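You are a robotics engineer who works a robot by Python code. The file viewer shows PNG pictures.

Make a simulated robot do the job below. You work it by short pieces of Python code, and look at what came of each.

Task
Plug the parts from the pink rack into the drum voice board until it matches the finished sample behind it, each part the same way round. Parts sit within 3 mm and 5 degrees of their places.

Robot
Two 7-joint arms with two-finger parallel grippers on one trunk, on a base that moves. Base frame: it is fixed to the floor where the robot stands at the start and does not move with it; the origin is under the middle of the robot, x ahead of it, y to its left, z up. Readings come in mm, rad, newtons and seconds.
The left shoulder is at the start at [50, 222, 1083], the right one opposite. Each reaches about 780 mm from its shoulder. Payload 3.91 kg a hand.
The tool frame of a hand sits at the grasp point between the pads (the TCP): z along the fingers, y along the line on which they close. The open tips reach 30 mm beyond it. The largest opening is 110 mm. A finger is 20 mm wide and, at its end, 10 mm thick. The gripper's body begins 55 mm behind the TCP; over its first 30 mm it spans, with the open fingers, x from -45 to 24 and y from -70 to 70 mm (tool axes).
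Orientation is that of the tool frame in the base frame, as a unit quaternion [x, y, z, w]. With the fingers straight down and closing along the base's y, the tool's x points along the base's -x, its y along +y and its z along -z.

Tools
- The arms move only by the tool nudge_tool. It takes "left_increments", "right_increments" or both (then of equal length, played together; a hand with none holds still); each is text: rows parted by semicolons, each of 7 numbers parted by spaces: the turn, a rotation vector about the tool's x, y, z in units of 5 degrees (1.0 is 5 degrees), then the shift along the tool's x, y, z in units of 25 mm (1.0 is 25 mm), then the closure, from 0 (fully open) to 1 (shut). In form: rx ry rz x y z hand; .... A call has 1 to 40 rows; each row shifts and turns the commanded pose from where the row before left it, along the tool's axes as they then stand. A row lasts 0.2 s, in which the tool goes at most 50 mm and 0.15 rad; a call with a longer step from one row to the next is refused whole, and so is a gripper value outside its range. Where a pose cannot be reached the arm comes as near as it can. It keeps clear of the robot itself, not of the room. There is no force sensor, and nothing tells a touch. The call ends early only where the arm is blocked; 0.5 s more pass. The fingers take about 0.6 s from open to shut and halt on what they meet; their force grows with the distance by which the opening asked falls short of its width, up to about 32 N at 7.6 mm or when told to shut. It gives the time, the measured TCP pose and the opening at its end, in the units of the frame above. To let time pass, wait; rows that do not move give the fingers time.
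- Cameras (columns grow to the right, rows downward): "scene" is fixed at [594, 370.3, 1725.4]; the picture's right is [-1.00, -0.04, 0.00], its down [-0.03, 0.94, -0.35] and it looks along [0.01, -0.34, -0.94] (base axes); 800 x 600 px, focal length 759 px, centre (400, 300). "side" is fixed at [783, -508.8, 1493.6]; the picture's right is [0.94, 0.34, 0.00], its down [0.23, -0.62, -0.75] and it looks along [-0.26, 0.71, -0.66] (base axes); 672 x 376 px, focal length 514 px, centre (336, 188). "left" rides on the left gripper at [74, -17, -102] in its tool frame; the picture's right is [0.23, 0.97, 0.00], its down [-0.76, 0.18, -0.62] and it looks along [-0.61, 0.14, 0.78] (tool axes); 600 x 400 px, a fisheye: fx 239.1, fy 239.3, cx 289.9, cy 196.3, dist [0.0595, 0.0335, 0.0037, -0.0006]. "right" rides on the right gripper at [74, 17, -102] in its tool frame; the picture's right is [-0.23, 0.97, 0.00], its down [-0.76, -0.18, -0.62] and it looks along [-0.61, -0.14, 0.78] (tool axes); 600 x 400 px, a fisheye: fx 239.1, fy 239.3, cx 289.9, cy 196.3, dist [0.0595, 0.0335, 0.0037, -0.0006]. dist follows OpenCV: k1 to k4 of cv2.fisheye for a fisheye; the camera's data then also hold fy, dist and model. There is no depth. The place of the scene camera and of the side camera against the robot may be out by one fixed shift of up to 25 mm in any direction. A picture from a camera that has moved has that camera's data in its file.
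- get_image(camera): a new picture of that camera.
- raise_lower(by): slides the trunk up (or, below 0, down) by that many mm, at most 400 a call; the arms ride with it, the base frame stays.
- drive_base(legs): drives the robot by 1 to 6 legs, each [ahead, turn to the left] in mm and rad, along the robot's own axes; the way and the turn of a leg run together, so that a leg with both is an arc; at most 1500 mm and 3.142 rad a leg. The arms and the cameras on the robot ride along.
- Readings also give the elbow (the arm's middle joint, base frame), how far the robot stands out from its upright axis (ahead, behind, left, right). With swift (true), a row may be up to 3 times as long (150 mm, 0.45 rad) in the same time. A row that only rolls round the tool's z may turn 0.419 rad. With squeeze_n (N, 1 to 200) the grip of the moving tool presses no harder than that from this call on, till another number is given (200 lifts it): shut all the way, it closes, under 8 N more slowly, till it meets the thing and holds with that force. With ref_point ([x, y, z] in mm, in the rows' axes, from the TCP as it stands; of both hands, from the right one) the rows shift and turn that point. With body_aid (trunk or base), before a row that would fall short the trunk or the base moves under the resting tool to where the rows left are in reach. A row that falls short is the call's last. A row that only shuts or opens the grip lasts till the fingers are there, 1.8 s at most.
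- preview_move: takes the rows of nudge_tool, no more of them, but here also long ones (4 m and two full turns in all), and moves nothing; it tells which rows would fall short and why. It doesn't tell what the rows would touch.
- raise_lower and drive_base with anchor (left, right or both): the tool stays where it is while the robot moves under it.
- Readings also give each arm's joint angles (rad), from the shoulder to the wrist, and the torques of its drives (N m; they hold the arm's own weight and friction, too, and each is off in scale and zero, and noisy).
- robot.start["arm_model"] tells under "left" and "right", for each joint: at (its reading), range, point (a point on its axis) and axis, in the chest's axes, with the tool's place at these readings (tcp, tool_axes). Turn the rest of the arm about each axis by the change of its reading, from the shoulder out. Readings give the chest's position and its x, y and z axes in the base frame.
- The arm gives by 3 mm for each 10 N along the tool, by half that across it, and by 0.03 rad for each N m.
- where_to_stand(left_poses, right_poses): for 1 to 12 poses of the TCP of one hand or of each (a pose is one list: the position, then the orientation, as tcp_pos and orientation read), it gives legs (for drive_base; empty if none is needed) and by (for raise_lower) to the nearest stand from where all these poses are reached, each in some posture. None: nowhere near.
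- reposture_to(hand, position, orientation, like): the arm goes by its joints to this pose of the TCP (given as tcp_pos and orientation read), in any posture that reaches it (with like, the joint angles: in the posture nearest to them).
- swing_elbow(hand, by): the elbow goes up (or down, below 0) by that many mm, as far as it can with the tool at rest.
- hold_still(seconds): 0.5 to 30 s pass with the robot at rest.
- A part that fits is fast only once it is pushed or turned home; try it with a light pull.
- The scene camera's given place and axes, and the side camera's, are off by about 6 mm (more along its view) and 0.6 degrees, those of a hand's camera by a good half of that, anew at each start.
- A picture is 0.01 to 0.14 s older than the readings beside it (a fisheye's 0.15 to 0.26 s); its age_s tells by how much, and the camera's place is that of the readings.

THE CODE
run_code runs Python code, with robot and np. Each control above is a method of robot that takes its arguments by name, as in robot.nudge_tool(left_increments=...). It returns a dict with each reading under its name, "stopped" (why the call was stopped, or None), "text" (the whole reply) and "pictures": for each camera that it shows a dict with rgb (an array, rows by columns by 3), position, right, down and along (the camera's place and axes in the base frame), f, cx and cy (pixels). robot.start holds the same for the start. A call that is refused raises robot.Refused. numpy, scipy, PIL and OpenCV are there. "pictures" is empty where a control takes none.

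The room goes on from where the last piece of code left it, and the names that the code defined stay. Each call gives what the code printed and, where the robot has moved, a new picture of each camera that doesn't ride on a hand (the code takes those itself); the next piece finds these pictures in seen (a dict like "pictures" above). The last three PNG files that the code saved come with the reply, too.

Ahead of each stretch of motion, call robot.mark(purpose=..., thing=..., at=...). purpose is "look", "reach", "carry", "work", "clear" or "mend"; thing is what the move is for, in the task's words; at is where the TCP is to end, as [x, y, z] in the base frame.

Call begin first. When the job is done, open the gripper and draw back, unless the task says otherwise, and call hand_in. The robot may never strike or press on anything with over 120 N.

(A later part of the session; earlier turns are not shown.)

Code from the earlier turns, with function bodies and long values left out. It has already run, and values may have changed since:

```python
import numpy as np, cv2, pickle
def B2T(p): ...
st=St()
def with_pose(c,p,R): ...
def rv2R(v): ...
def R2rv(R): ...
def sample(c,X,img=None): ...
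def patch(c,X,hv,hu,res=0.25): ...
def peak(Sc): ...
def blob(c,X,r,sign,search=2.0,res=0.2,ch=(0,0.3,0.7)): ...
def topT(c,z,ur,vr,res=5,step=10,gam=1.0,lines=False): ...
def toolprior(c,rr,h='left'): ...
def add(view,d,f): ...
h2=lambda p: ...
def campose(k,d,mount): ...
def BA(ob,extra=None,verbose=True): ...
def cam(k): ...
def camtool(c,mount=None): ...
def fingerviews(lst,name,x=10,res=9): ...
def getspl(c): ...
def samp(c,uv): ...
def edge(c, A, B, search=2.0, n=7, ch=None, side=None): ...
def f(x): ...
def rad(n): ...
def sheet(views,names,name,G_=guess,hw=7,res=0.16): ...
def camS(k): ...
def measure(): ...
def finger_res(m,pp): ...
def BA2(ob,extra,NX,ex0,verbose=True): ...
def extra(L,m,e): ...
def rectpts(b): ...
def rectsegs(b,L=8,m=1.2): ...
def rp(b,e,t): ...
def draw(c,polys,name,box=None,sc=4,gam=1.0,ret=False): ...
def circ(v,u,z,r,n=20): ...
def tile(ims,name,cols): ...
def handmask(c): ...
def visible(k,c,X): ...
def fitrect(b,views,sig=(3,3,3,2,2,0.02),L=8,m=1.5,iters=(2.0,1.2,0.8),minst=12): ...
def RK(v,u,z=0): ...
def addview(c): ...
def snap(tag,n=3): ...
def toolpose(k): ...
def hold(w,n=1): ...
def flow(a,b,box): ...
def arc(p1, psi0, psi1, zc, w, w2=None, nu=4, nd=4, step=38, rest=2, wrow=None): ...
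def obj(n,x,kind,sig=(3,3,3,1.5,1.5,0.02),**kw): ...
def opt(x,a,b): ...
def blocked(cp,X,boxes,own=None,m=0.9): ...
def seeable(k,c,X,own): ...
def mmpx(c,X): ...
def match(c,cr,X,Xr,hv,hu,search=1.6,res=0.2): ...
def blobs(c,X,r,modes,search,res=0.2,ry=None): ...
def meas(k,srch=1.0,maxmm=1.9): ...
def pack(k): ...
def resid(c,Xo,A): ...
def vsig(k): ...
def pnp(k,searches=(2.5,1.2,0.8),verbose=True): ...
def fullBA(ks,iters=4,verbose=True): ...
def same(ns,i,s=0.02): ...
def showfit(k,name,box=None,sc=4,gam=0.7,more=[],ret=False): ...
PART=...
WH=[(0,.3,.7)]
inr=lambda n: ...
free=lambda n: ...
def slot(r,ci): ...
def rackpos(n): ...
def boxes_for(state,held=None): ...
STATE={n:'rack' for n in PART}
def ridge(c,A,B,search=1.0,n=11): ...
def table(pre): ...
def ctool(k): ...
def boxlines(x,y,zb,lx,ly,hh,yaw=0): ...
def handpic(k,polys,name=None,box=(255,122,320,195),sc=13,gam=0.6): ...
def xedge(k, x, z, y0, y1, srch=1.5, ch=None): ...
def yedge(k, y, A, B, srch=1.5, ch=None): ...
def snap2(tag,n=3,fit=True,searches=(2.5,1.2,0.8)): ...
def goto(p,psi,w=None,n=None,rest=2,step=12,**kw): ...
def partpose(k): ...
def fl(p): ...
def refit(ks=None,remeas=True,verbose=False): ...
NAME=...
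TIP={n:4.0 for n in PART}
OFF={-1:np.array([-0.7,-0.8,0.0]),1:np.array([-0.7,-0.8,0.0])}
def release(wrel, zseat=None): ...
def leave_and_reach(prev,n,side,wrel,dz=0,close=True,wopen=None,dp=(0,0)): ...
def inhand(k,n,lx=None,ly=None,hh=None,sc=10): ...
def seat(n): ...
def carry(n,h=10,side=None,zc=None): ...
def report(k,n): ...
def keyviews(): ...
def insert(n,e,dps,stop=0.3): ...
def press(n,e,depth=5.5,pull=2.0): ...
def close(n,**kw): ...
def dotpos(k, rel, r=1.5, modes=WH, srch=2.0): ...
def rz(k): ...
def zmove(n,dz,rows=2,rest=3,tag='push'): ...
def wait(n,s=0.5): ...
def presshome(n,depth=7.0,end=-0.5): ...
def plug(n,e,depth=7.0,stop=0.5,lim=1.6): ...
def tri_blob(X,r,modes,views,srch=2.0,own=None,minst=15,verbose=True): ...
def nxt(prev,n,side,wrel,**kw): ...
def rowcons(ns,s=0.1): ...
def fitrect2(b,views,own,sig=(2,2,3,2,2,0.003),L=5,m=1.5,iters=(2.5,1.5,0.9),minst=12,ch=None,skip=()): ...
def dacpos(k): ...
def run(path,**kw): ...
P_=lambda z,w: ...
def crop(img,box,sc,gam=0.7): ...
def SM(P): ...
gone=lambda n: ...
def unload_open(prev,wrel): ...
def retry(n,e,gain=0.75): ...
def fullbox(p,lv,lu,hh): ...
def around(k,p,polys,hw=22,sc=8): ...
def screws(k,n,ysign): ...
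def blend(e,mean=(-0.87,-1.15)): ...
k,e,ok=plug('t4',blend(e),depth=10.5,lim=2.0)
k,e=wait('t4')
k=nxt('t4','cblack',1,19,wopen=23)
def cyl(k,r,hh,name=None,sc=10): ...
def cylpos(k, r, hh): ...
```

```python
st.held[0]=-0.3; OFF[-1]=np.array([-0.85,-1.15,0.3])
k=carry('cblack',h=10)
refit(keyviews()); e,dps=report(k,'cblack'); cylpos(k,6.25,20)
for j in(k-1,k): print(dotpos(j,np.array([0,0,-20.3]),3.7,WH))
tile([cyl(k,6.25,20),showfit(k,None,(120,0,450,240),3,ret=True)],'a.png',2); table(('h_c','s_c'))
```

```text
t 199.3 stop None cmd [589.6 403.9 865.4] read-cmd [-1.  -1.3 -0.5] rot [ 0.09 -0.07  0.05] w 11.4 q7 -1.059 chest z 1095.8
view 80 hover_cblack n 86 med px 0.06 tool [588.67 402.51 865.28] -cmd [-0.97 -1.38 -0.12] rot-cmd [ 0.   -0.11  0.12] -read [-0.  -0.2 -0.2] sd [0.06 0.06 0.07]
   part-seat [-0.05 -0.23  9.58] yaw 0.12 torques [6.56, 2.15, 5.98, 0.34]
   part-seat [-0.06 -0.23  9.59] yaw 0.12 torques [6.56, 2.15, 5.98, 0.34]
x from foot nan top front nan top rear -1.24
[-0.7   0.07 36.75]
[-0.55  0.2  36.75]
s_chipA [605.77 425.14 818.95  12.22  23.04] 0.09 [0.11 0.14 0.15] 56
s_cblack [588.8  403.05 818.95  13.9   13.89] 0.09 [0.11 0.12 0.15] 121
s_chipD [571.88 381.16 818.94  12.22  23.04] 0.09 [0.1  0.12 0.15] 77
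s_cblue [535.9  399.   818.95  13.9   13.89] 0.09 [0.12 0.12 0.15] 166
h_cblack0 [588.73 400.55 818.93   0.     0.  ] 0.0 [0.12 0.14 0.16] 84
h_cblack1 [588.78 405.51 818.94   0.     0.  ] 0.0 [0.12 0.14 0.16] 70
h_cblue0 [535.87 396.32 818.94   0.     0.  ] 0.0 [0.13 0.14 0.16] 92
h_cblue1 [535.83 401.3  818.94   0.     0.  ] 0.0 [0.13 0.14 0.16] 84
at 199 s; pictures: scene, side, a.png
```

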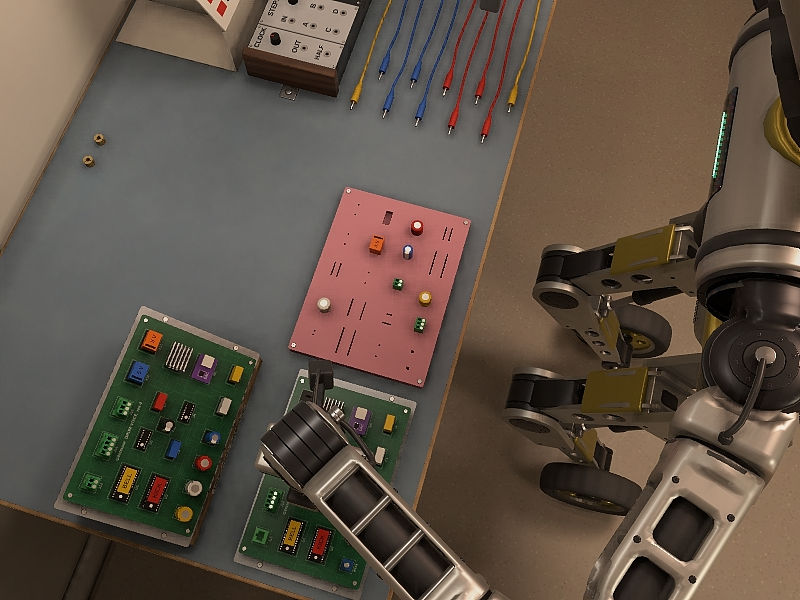

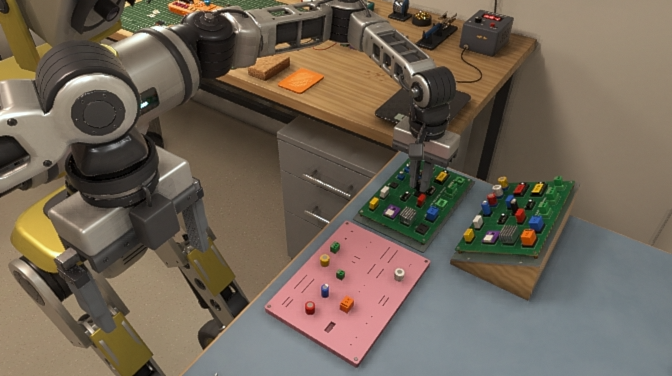

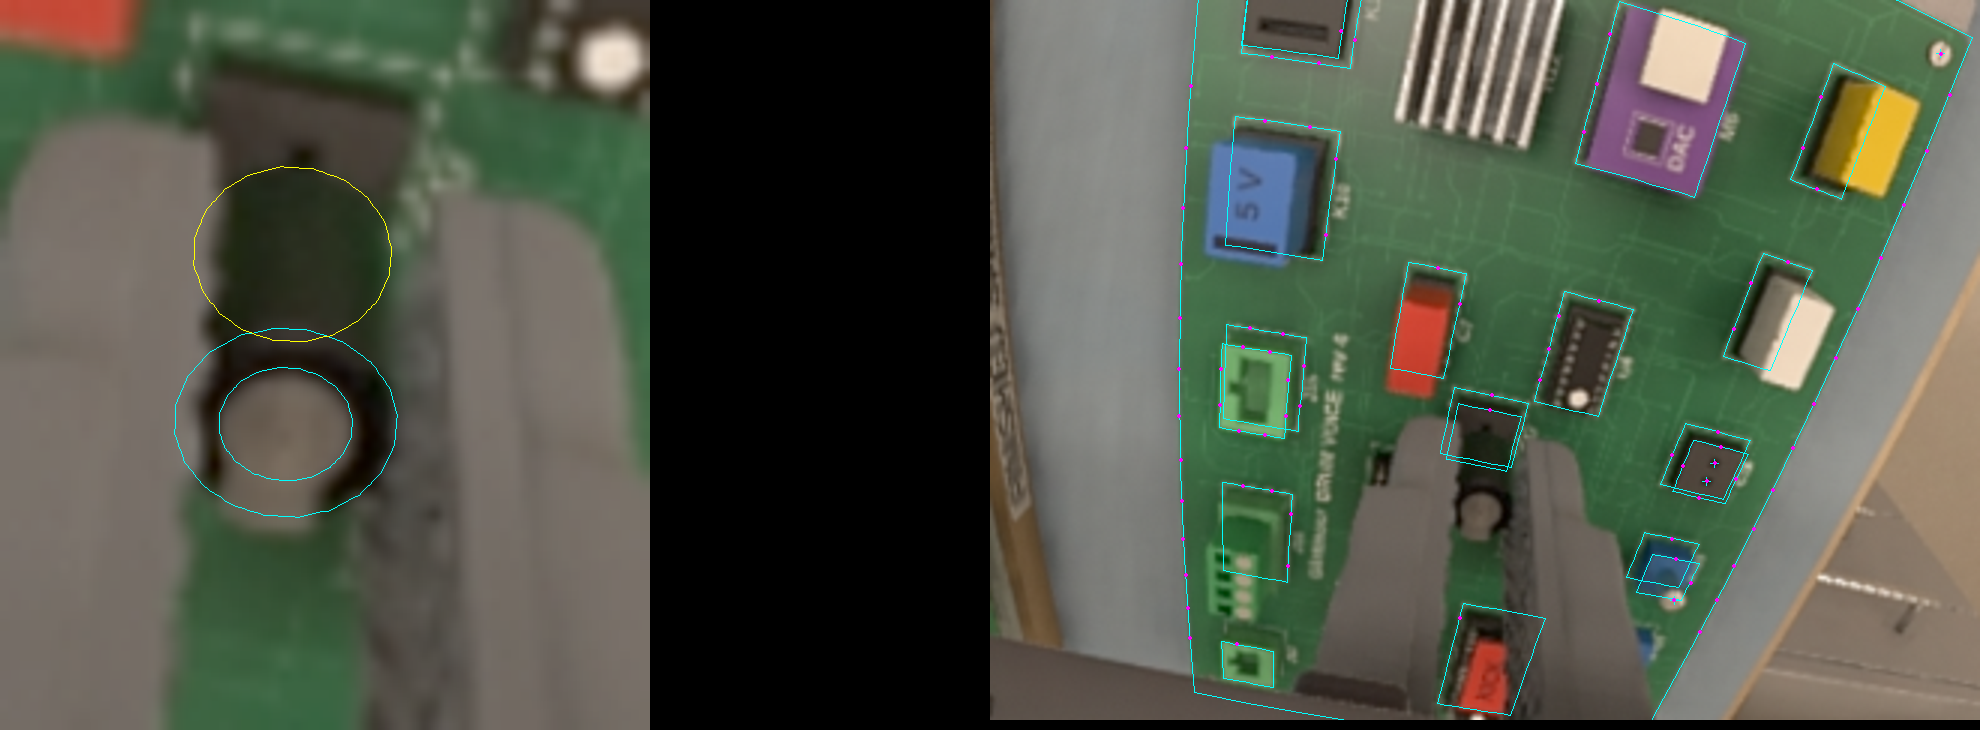

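```python
import inspect
e,dps=report(k,'cblack')
print(e,dps)
print(STATE)
print(PART)
```

```text
   part-seat [-0.06 -0.23  9.59] yaw 0.12 torques [6.56, 2.15, 5.98, 0.34]
[-0.0552 -0.2274  9.5893] 0.11931632742272313
{'cblack': 'hand', 'kw': 'rack', 'chipA': 'board', 'fblue': 'board', 'fyellow': 'board', 'kick': 'board', 'dac': 'board', 'fwhite': 'board', 'orelay': 'rack', 't4': 'board', 'fred': 'board', 'brelay': 'board', 't2': 'rack', 'cblue': 'rack', 'kr': 'rack', 'sink': 'board', 't3': 'rack', 'ky': 'rack', 'bell': 'board', 'chipD': 'board'}
{'cblack': ('A', 0, 12.5, 12.5, 20, 1), 'kw': ('A', 1, 16, 16, 16, 0), 'chipA': ('A', 2, 8.5, 20, 4.5, 0), 'fblue': ('A', 3, 9, 18, 14, 0), 'fyellow': ('A', 4, 9, 18, 14, 0), 'kick': ('B', 0, 16, 36, 4.8, 1), 'dac': ('B', 1, 22, 30, 5.3, 1), 'fwhite': ('B', 2, 9, 18, 14, 0), 'orelay': ('B', 3, 15, 19, 15, 1), 't4': ('B', 4, 11, 20.4, 13.8, 1), 'fred': ('C', 0, 9, 18, 14, 0), 'brelay': ('C', 1, 15, 19, 15, 0), 't2': ('C', 2, 11, 10.2, 13.8, 0), 'cblue': ('C', 3, 12.5, 12.5, 20, 0), 'kr': ('C', 4, 16, 16, 16, 0), 'sink': ('D', 0, 22, 28, 15, 0), 't3': ('D', 1, 11, 15.3, 13.8, 0), 'ky': ('D', 2, 16, 16, 16, 0), 'bell': ('D', 3, 16, 36, 4.8, 0), 'chipD': ('D', 4, 8.5, 20, 4.5, 0)}
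at 199 s; pictures: none, as the robot has not moved
```

```python
k,e,ok=plug('cblack',blend(e),depth=7.5)
print(ok,e)
im=showfit(k,None,(120,0,450,240),3,ret=True)
from PIL import Image
Image.fromarray(im).save('a.png') if isinstance(im,np.ndarray) else im.save('a.png')
```

```text
t 200.6 stop None cmd [589.7 404.  856.1] read-cmd [ 0.1  0.  -0.2] rot [ 0.09 -0.07  0.05] w 11.4 q7 -1.065 chest z 1095.7
view 81 in_cblack n 80 med px 0.07 tool [589.52 402.5  858.47] -cmd [-0.15 -1.51  2.41] rot-cmd [-0.01 -0.14  0.14] -read [-0.  -1.3  2. ] sd [0.06 0.06 0.06]
   part-seat [ 0.81 -0.25  2.78] yaw 0.13 torques [6.24, 2.62, 5.83, 0.32]
   NOT IN
False [ 0.8091 -0.2509  2.7751]
at 201 s; pictures: scene, side, a.png
```

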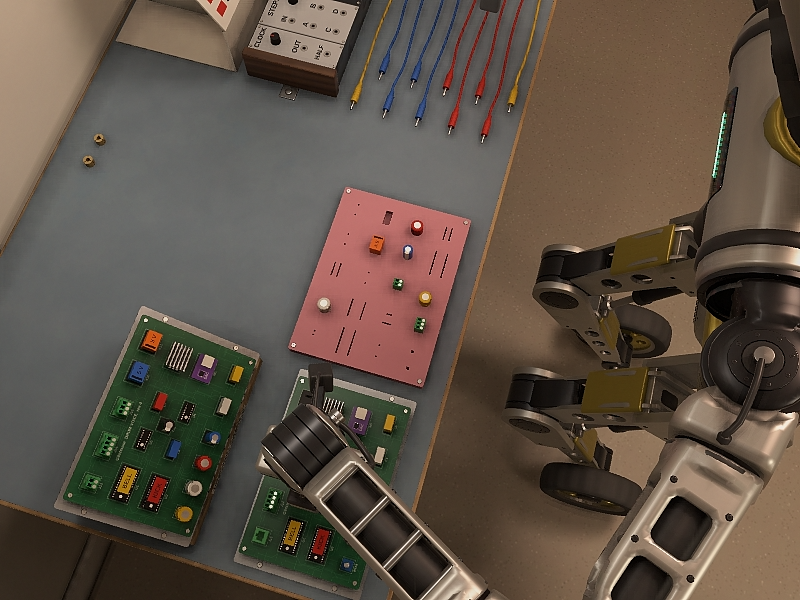

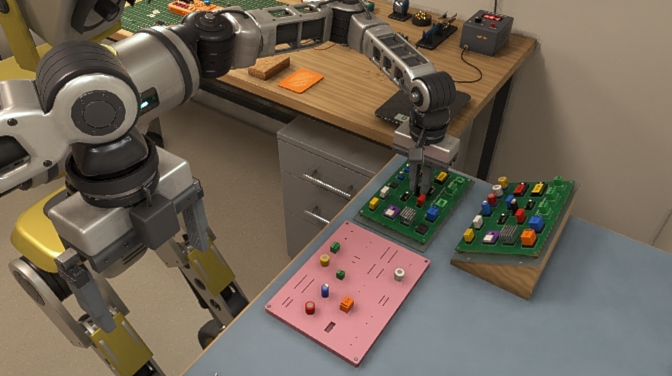

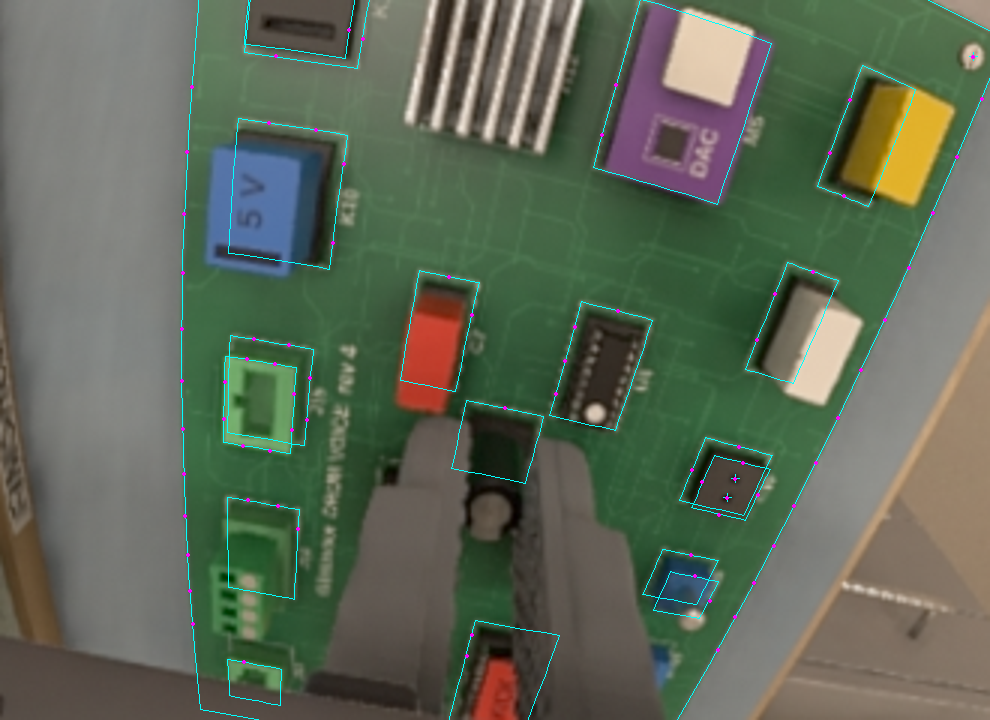

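```python
k,e=retry('cblack',e)
print(e)
im=showfit(k,None,(220,90,340,200),8,ret=True)
Image.fromarray(im).save('a.png') if isinstance(im,np.ndarray) else im.save('a.png')
```

```text
t 202.1 stop None cmd [589.1 404.2 856. ] read-cmd [ 0.3 -0.  -0.5] rot [ 0.06 -0.48  0.21] w 11.4 q7 -1.058 chest z 1095.7
view 82 in_cblack n 78 med px 0.06 tool [588.37 402.77 856.87] -cmd [-0.69 -1.43  0.88] rot-cmd [-0.   -0.33  0.13] -read [-0.5 -0.6  0.7] sd [0.06 0.06 0.06]
   part-seat [-0.22  0.02  1.18] yaw 0.13 torques [5.07, 2.72, 5.2, 0.98]
[-0.2215  0.0206  1.1783]
at 202 s; pictures: scene, side, a.png
```

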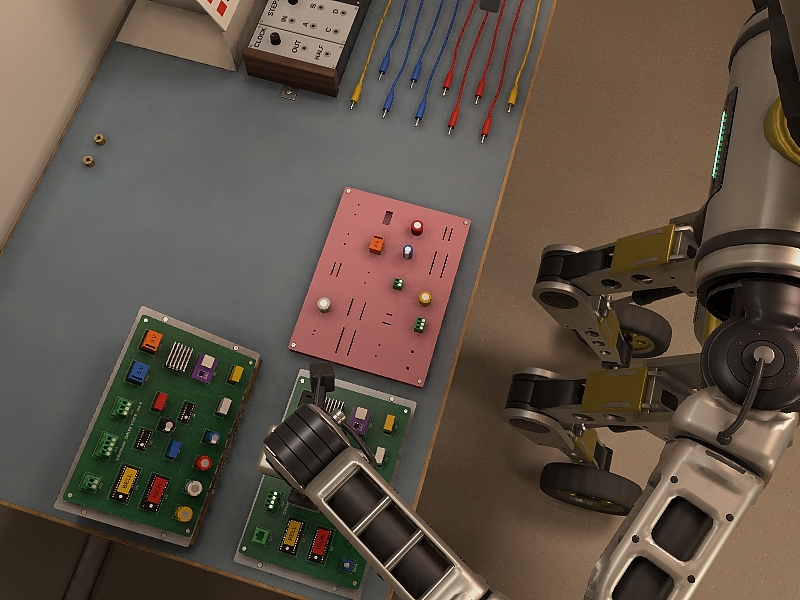

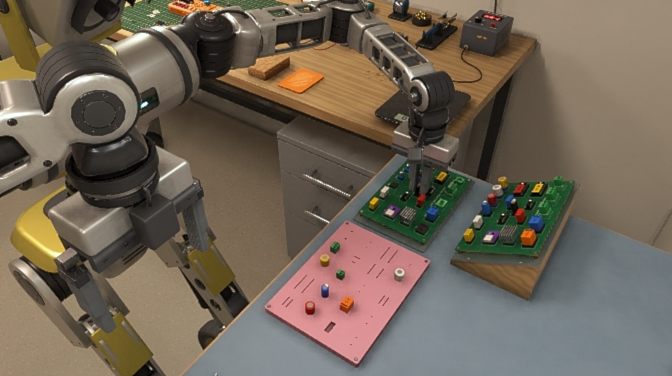

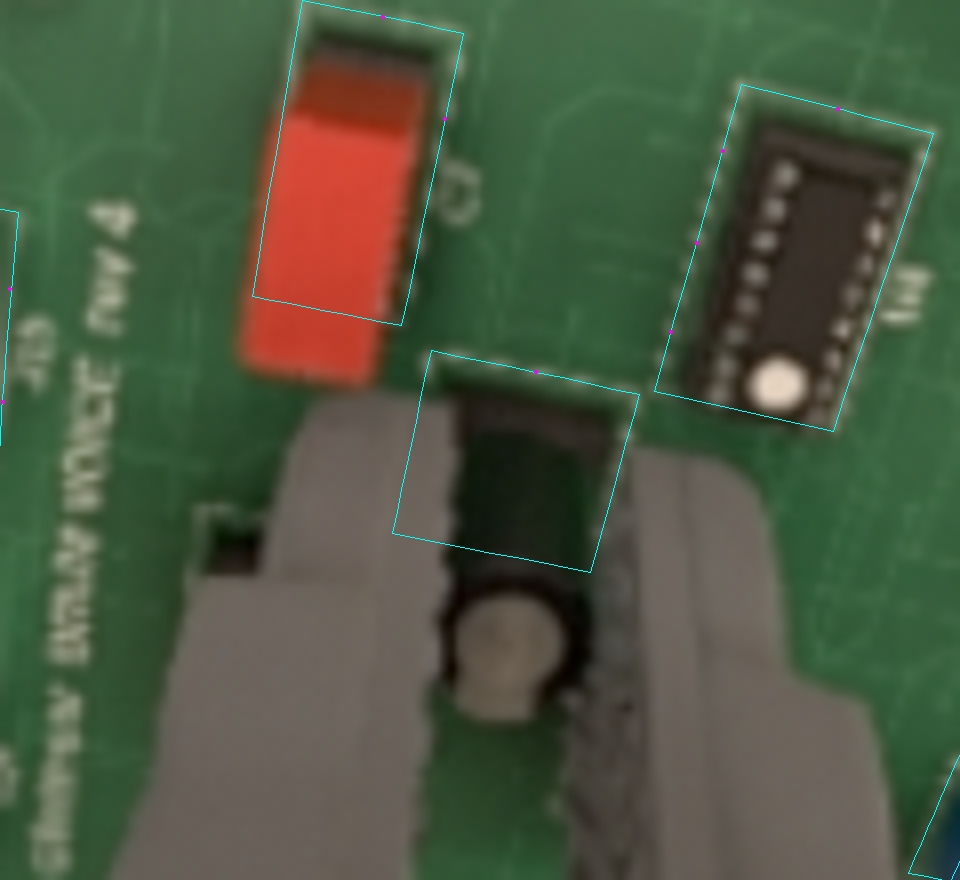

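```python
robot.mark(purpose='work',thing=NAME['cblack']+' into its socket',at=fl(B2T(st.p)+st.off-e))
k,e=presshome('cblack',7.5)
print(e, st.zs)
im=showfit(k,None,(220,90,340,200),8,ret=True)
Image.fromarray(im).save('a.png') if isinstance(im,np.ndarray) else im.save('a.png')
print(TIP)
```

```text
t 203.4 stop None cmd [589.1 404.2 848.2] read-cmd [-0.2 -1.1  7.1] rot [ 0.38 -0.44  0.21] w 11.4 q7 -1.058 chest z 1095.7
view 83 push_cblack n 78 med px 0.05 tool [588.62 402.84 855.72] -cmd [-0.44 -1.37  7.52] rot-cmd [ 0.28 -0.46  0.22] -read [-0.2 -0.6 -0.3] sd [0.05 0.05 0.06]
   part-seat [0.11 0.27 0.02] yaw 0.21 torques [1.65, 0.84, 1.13, 0.71]
[0.1118 0.2686 0.0245] 855.7155859042151
{'cblack': 8, 'kw': 4.0, 'chipA': 1.1, 'fblue': 4.0, 'fyellow': 4.0, 'kick': 1.3, 'dac': -0.3, 'fwhite': 4.0, 'orelay': 4.0, 't4': 4.0, 'fred': 4.0, 'brelay': 4.0, 't2': 4.0, 'cblue': 8, 'kr': 4.0, 'sink': 6, 't3': 4.0, 'ky': 4.0, 'bell': 1.2, 'chipD': 0.7}
at 203 s; pictures: scene, side, a.png
```

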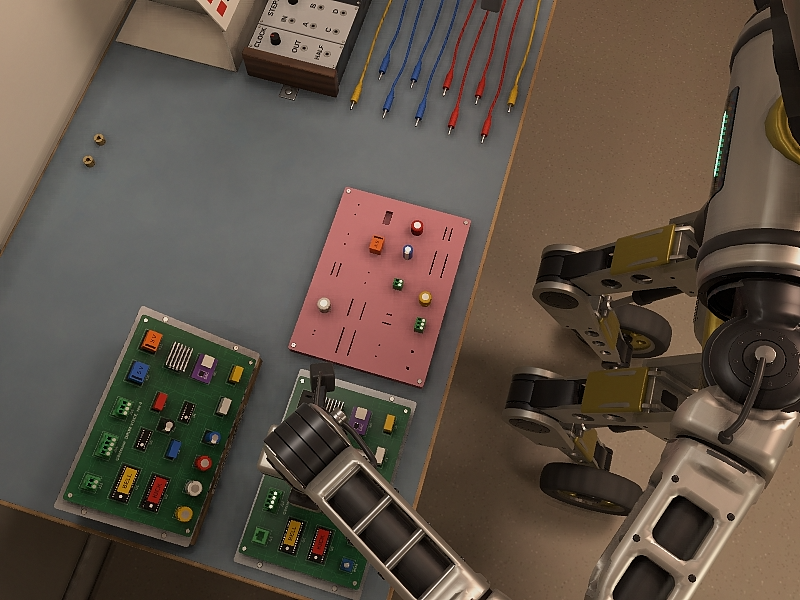

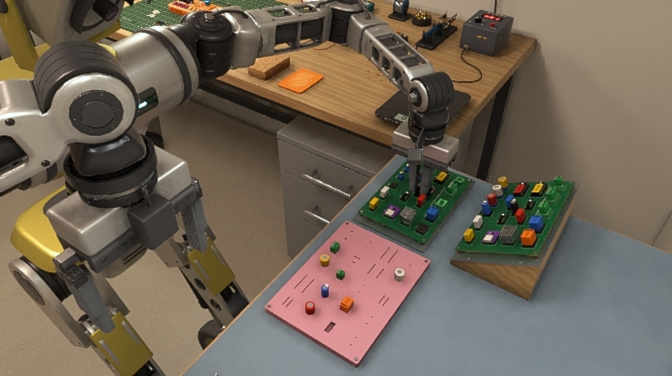

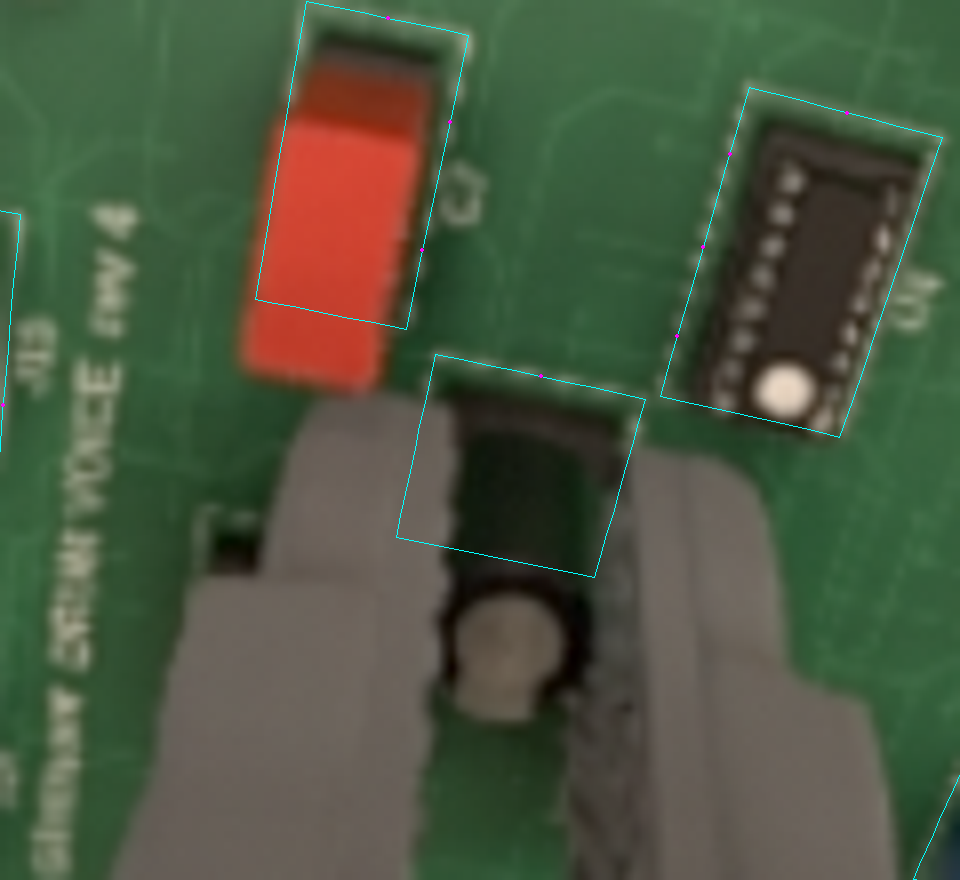

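```python
for n in PART: print(n,seat(n).round(1), rackpos(n).round(1) if STATE[n]=='rack' else '')
OFF[-1]=np.array([-0.7,-0.4,0.4])
k=nxt('cblack','t3',-1,19.5)
print(st.held)
print(screws(k,'t3',1))
im=inhand(k,'t3')
try:
    Image.fromarray(im).save('a.png') if isinstance(im,np.ndarray) else im.save('a.png')
except Exception as ex: print(ex)
```

```text
cblack [588.8 403.  818.9] 
kw [535.8 457.7 821.3] [658.5 199.9 812.5]
chipA [605.8 425.1 818.9] 
fblue [571.9 425.1 818.9] 
fyellow [536.  321.1 818.9] 
kick [571.7 474.8 818.9] 
dac [572.  327.1 818.9] 
fwhite [535.9 361.  818.9] 
orelay [639.9 321.3 819. ] [619.3 100.7 812.5]
t4 [639.7 444.1 821.4] 
fred [605.8 381.1 819. ] 
brelay [639.8 359.2 818.9] 
t2 [639.7 485.  821.4] [577.3 145.5 812.5]
cblue [535.9 399.  818.9] [577.4 100.6 812.5]
kr [535.8 428.8 821.3] [575.8  62.3 812.5]
sink [605.9 327.3 819. ] 
t3 [639.8 401.2 821.4] [535.3 190.4 812.5]
ky [535.7 486.7 821.3] [538.5 154.9 812.5]
bell [605.7 474.9 818.9] 
chipD [571.9 381.2 818.9] 
t 204.4 stop None cmd [589.1 404.2 853.9] read-cmd [-1.1 -2.  -0.9] rot [0.07 0.09 0.21] w 19.7 q7 -1.056 chest z 1094.6
t 208.5 stop None cmd [536.  190.8 846.1] read-cmd [-0.5 -0.3 -0.2] rot [0.14 0.18 0.18] w 10.8 q7 -0.302 chest z 1096.7
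view 84 grip_t3 n 49 med px 0.07 tool [535.02 189.52 846.58] -cmd [-0.94 -1.28  0.45] rot-cmd [0.14 0.11 0.22] -read [-0.2 -1.2 -0.2] sd [0.04 0.07 0.1 ]
slot in tool frame [-0.8  -0.31 34.05]
[-0.7953  0.     34.0546]
[[-0.93 -0.07]
 [-0.88  0.1 ]
 [-0.57  0.02]]
x from bottom front -0.88 top front -0.57 top rear -0.78 | y sides -5.76 5.63 mid -0.07
at 209 s; pictures: scene, side, a.png
```

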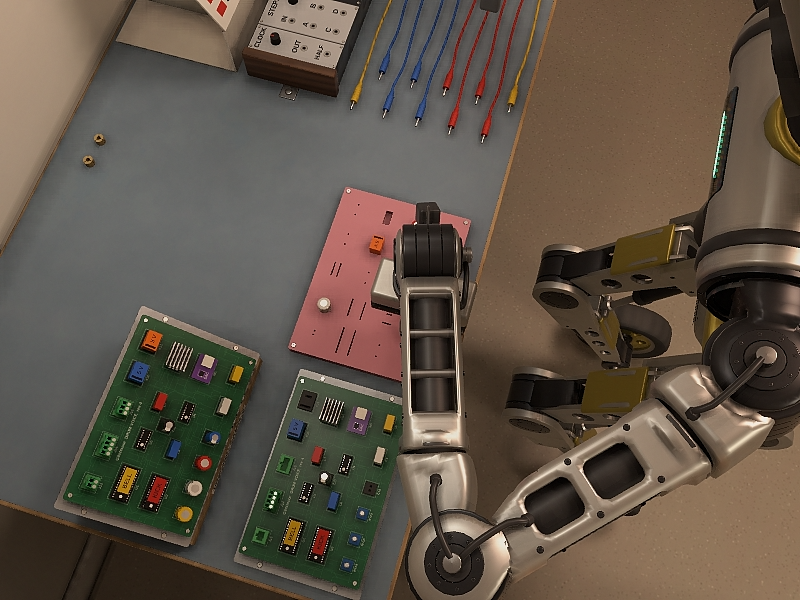

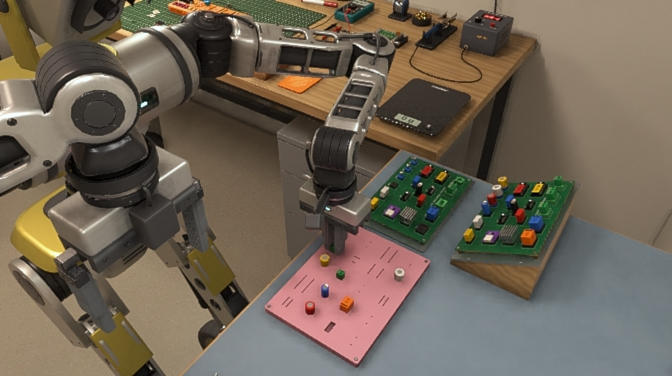

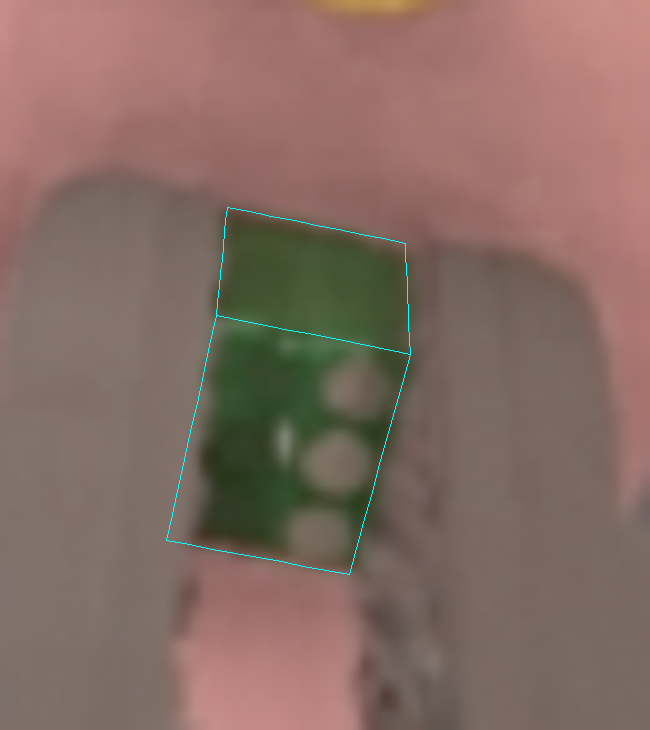

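```python
st.held[0]=-0.8
OFF[-1]=np.array([-0.85,-1.15,0.3])
k=carry('t3',h=12)
refit(keyviews()); e,dps=report(k,'t3')
print(screws(k,'t3',1))
im=inhand(k,'t3')
def sv(im,name):
    (Image.fromarray(im) if isinstance(im,np.ndarray) else im).save(name)
sv(im,'a.png')
sv(showfit(k,None,(120,0,450,240),3,ret=True),'b.png')
```

```text
t 212.2 stop None cmd [640.6 401.5 867.1] read-cmd [-1.1 -1.   0.6] rot [0.14 0.18 0.21] w 10.8 q7 -1.124 chest z 1096.7
view 85 hover_t3 n 76 med px 0.08 tool [639.78 400.3  868.06] -cmd [-0.82 -1.23  0.95] rot-cmd [0.13 0.1  0.26] -read [ 0.4 -0.4 -0.4] sd [0.07 0.07 0.12]
   part-seat [-0.03  0.   12.65] yaw 0.26 torques [8.05, 1.84, 6.07, 0.43]
   part-seat [-0.03  0.03 12.65] yaw 0.25 torques [8.05, 1.84, 6.07, 0.43]
[[-0.8   0.03]
 [-0.88 -0.06]
 [-0.73 -0.01]]
x from bottom front -0.87 top front -1.49 top rear -0.78 | y sides -5.92 5.71 mid -0.11
at 212 s; pictures: scene, side, a.png, b.png
```

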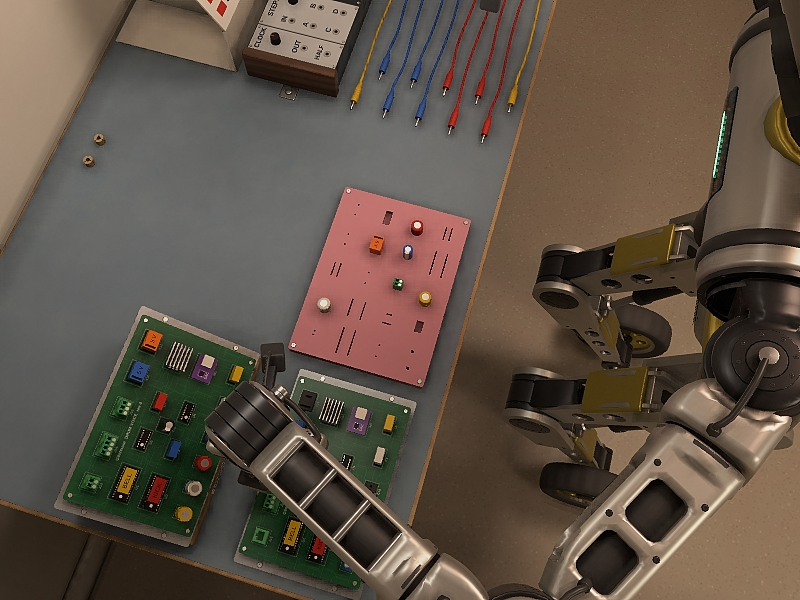

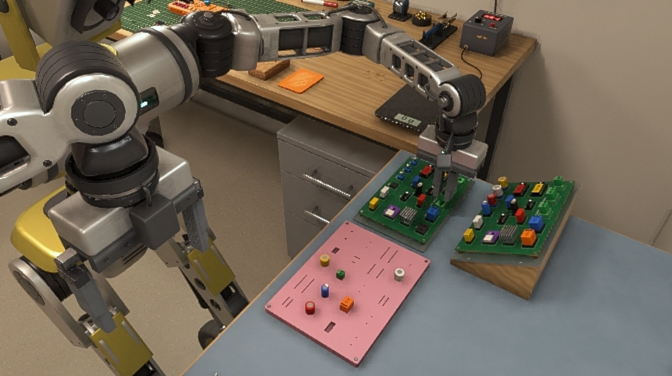

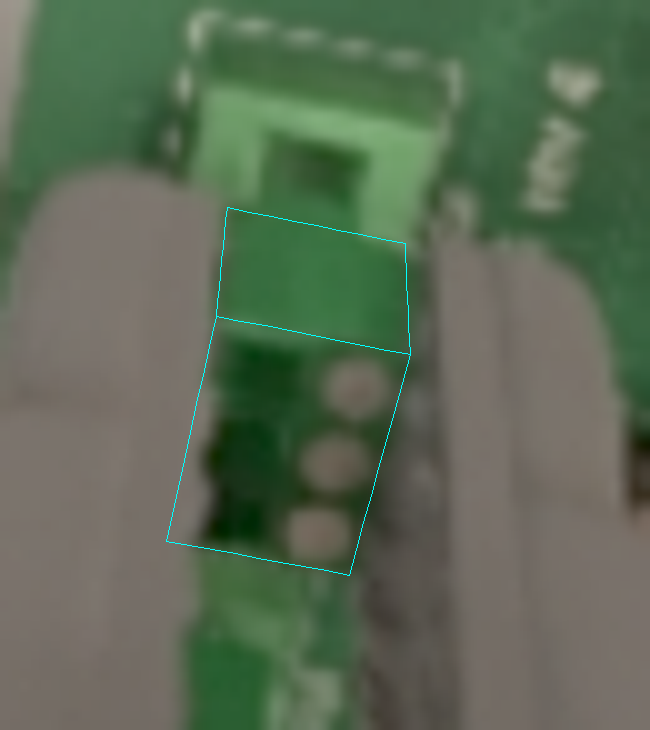

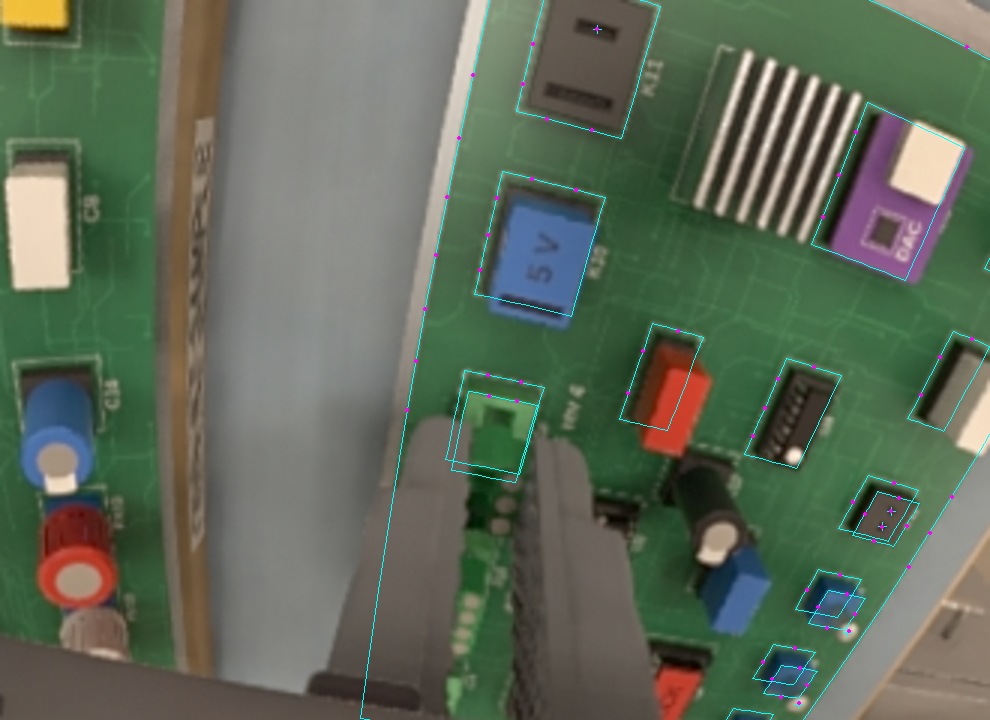

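```python
k,e,ok=plug('t3',blend(e),depth=10.5,lim=2.0)
print(ok,e,screws(k,'t3',1))
sv(showfit(k,None,(220,90,340,200),8,ret=True),'a.png')
```

```text
t 213.7 stop None cmd [640.6 401.5 855.4] read-cmd [-1.1 -1.7  0. ] rot [0.14 0.18 0.21] w 10.8 q7 -1.126 chest z 1096.7
view 86 in_t3 n 69 med px 0.07 tool [639.8 400.3 856. ] -cmd [-0.85 -1.18  0.64] rot-cmd [0.15 0.13 0.23] -read [ 0.3  0.2 -0.1] sd [0.06 0.07 0.12]
   part-seat [-0.03 -0.    0.57] yaw 0.23 torques [7.76, 1.83, 6.03, 0.34]
t 215.0 stop None cmd [640.6 401.5 844.9] read-cmd [-1.5 -1.5  9.6] rot [ 0.43 -0.19  0.37] w 10.8 q7 -1.126 chest z 1097.9
view 87 push_t3 n 68 med px 0.08 tool [639.75 400.41 855.2 ] -cmd [-0.9  -1.07 10.26] rot-cmd [ 0.38 -0.19  0.35] -read [0.4 0.3 0.3] sd [0.06 0.07 0.12]
   part-seat [ 0.11  0.24 -0.23] yaw 0.35 torques [2.13, 0.03, 0.86, 0.84]
True [ 0.1057  0.2437 -0.2326] [[-0.74 -0.01]
 [-0.89  0.01]
 [-0.77  0.04]]
at 215 s; pictures: scene, side, a.png
```

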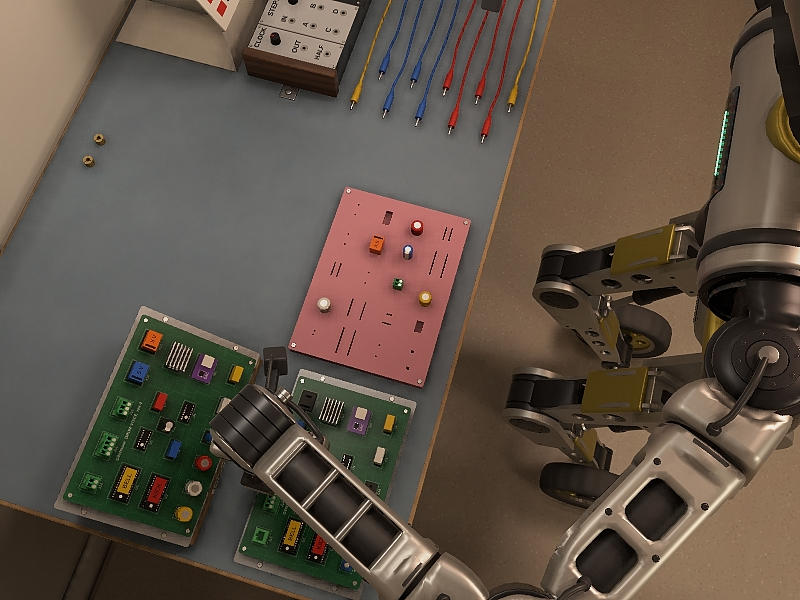

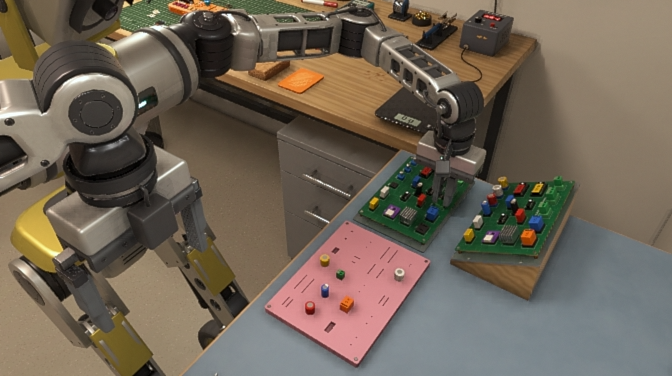

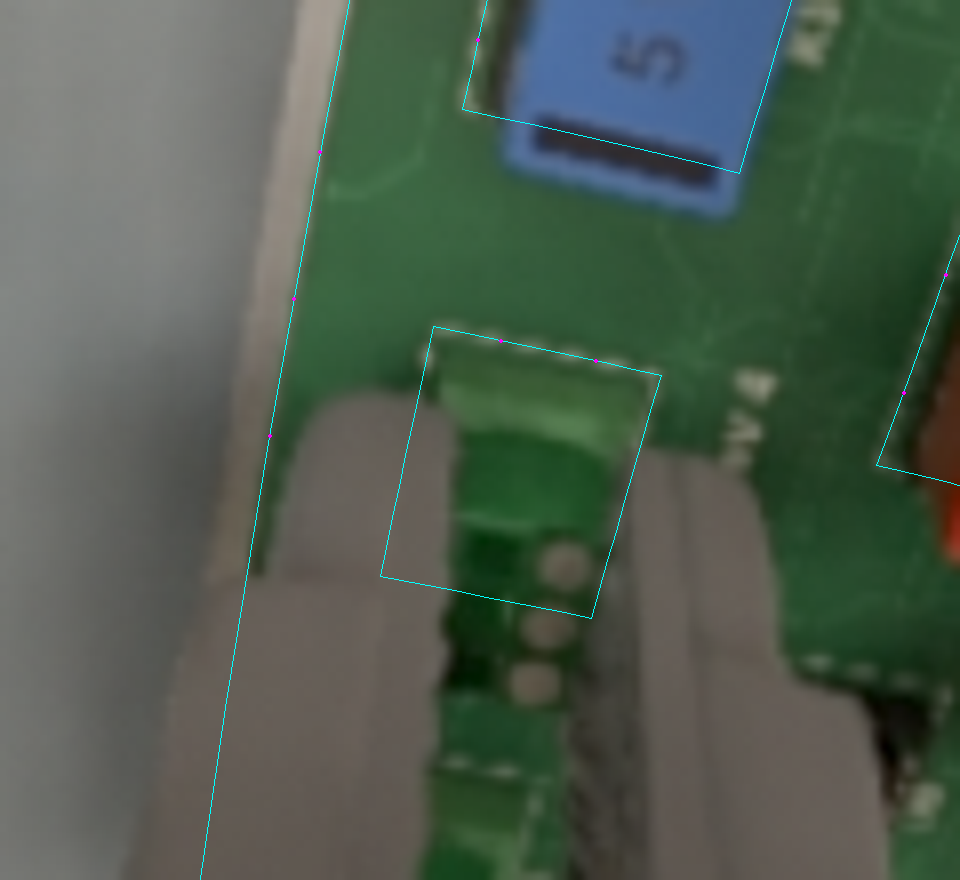

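```python
robot.mark(purpose='work',thing=NAME['t3']+': light pull to try it',at=fl(B2T(st.p)+[0,0,11.5]))
k,e=zmove('t3',1.3,rows=2,rest=3,tag='pull')
```

```text
t 216.1 stop None cmd [640.6 401.5 856.5] read-cmd [-1.4 -1.4 -2. ] rot [ 0.25 -0.05  0.21] w 10.8 q7 -1.122 chest z 1094.1
view 88 pull_t3 n 69 med px 0.09 tool [639.89 400.51 855.28] -cmd [-0.76 -0.97 -1.21] rot-cmd [0.2  0.06 0.25] -read [-0.4  0.6  0.4] sd [0.06 0.07 0.12]
   part-seat [ 0.11  0.24 -0.15] yaw 0.25 torques [9.4, 1.19, 7.74, 0.92]
   readings z - seat -0.01
at 216 s; pictures: scene, side
```

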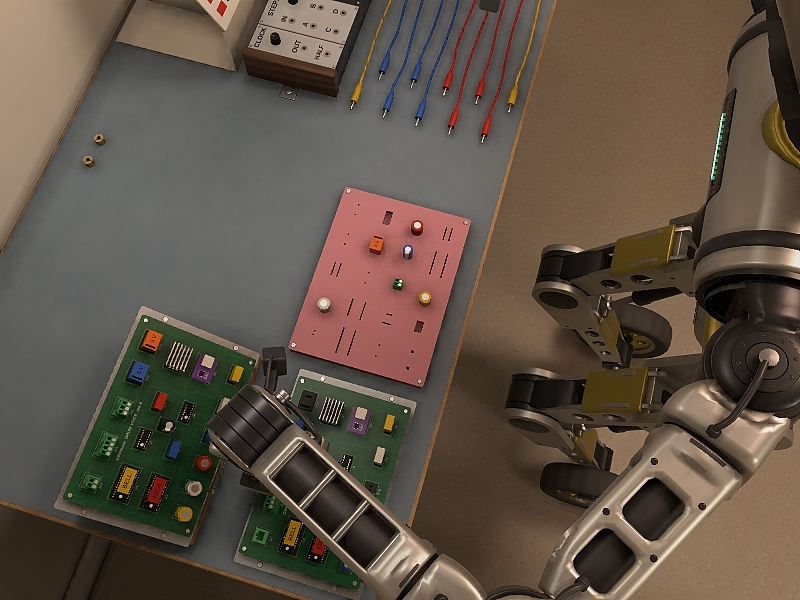

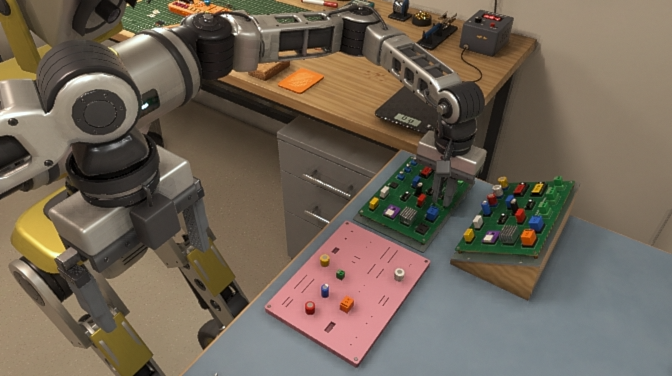

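```python
OFF[-1]=np.array([-0.8,-0.8,0.4])
k=nxt('t3','t2',-1,19.5)
print(st.held)
print(screws(k,'t2',1))
sv(inhand(k,'t2'),'a.png')
```

```text
t 216.7 stop None cmd [640.6 401.5 856.5] read-cmd [-0.5 -2.7  0.3] rot [-0.32 -0.04  0.04] w 19.9 q7 -1.122 chest z 1094.3
t 221.1 stop None cmd [578.1 146.4 846.1] read-cmd [ 0.6 -0.7  0.7] rot [-0.16 -0.02  0.18] w 11.0 q7 -0.319 chest z 1094.2
view 89 grip_t2 n 48 med px 0.04 tool [578.   145.94 847.4 ] -cmd [-0.1  -0.42  1.26] rot-cmd [-0.28 -0.07  0.2 ] -read [-0.4  0.1 -0.3] sd [0.07 0.06 0.07]
slot in tool frame [ 0.21  0.75 34.86]
[ 0.2091  0.     34.8603]
[[ 0.12 -0.13]
 [ 0.39 -0.08]]
x from bottom front 0.23 top front -0.55 top rear 0.37 | y sides -5.53 5.76 mid 0.11
at 221 s; pictures: scene, side, a.png
```

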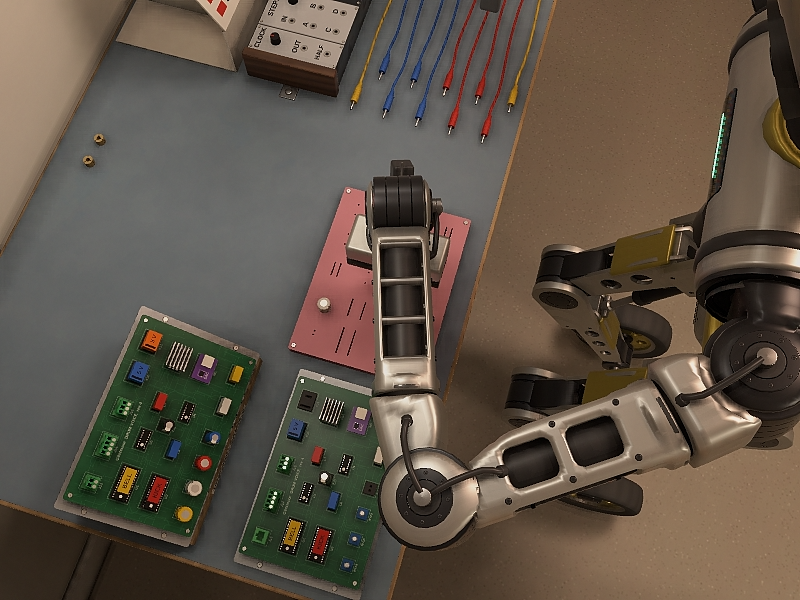

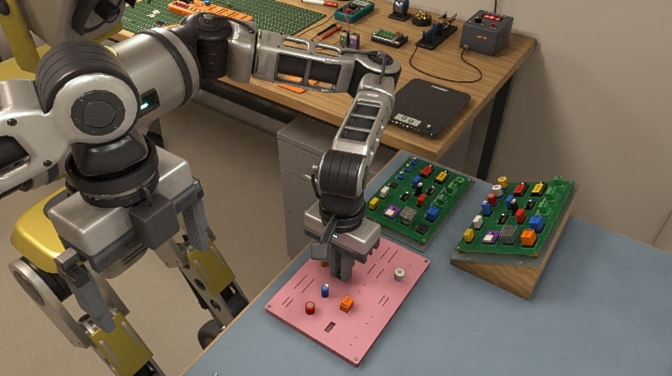

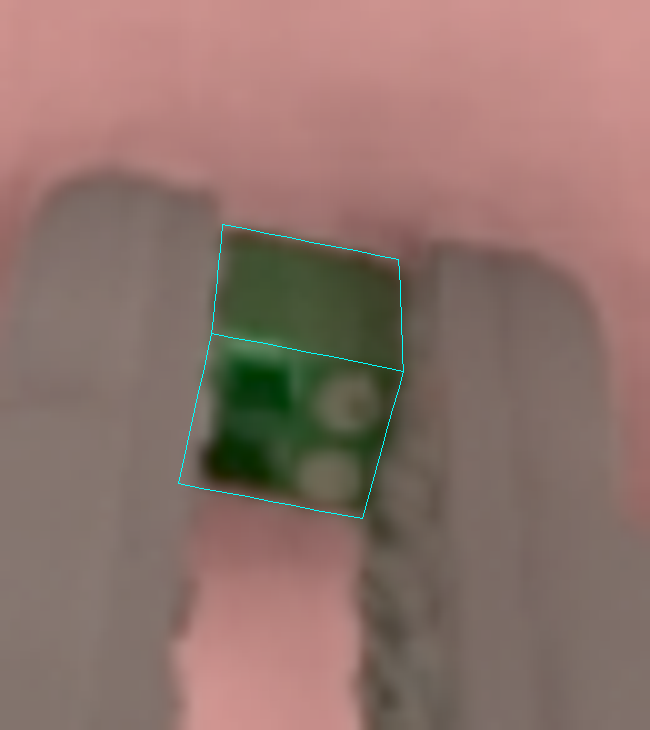

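```python
st.held[0]=0.25
OFF[-1]=np.array([-0.85,-1.15,0.3])
k=carry('t2',h=12)
refit(keyviews()); e,dps=report(k,'t2')
print(screws(k,'t2',1))
sv(inhand(k,'t2'),'a.png')
sv(showfit(k,None,(120,0,450,240),3,ret=True),'b.png')
```

```text
t 225.6 stop None cmd [640.6 486.4 867.9] read-cmd [-0.7 -1.3  0.6] rot [0.14 0.18 0.04] w 10.9 q7 -1.396 chest z 1096.3
view 90 hover_t2 n 81 med px 0.08 tool [639.28 485.61 868.95] -cmd [-1.27 -0.77  1.01] rot-cmd [0.12 0.07 0.18] -read [-0.8  0.3  0. ] sd [0.07 0.08 0.12]
   part-seat [-0.46  0.46 12.71] yaw 0.18 torques [7.65, 2.47, 5.88, 0.31]
   part-seat [-0.46  0.45 12.71] yaw 0.18 torques [7.65, 2.47, 5.88, 0.31]
[[ 0.07 -0.02]
 [ 0.38  0.03]]
x from bottom front -0.12 top front -0.56 top rear 0.44 | y sides -5.67 5.65 mid -0.01
at 226 s; pictures: scene, side, a.png, b.png
```

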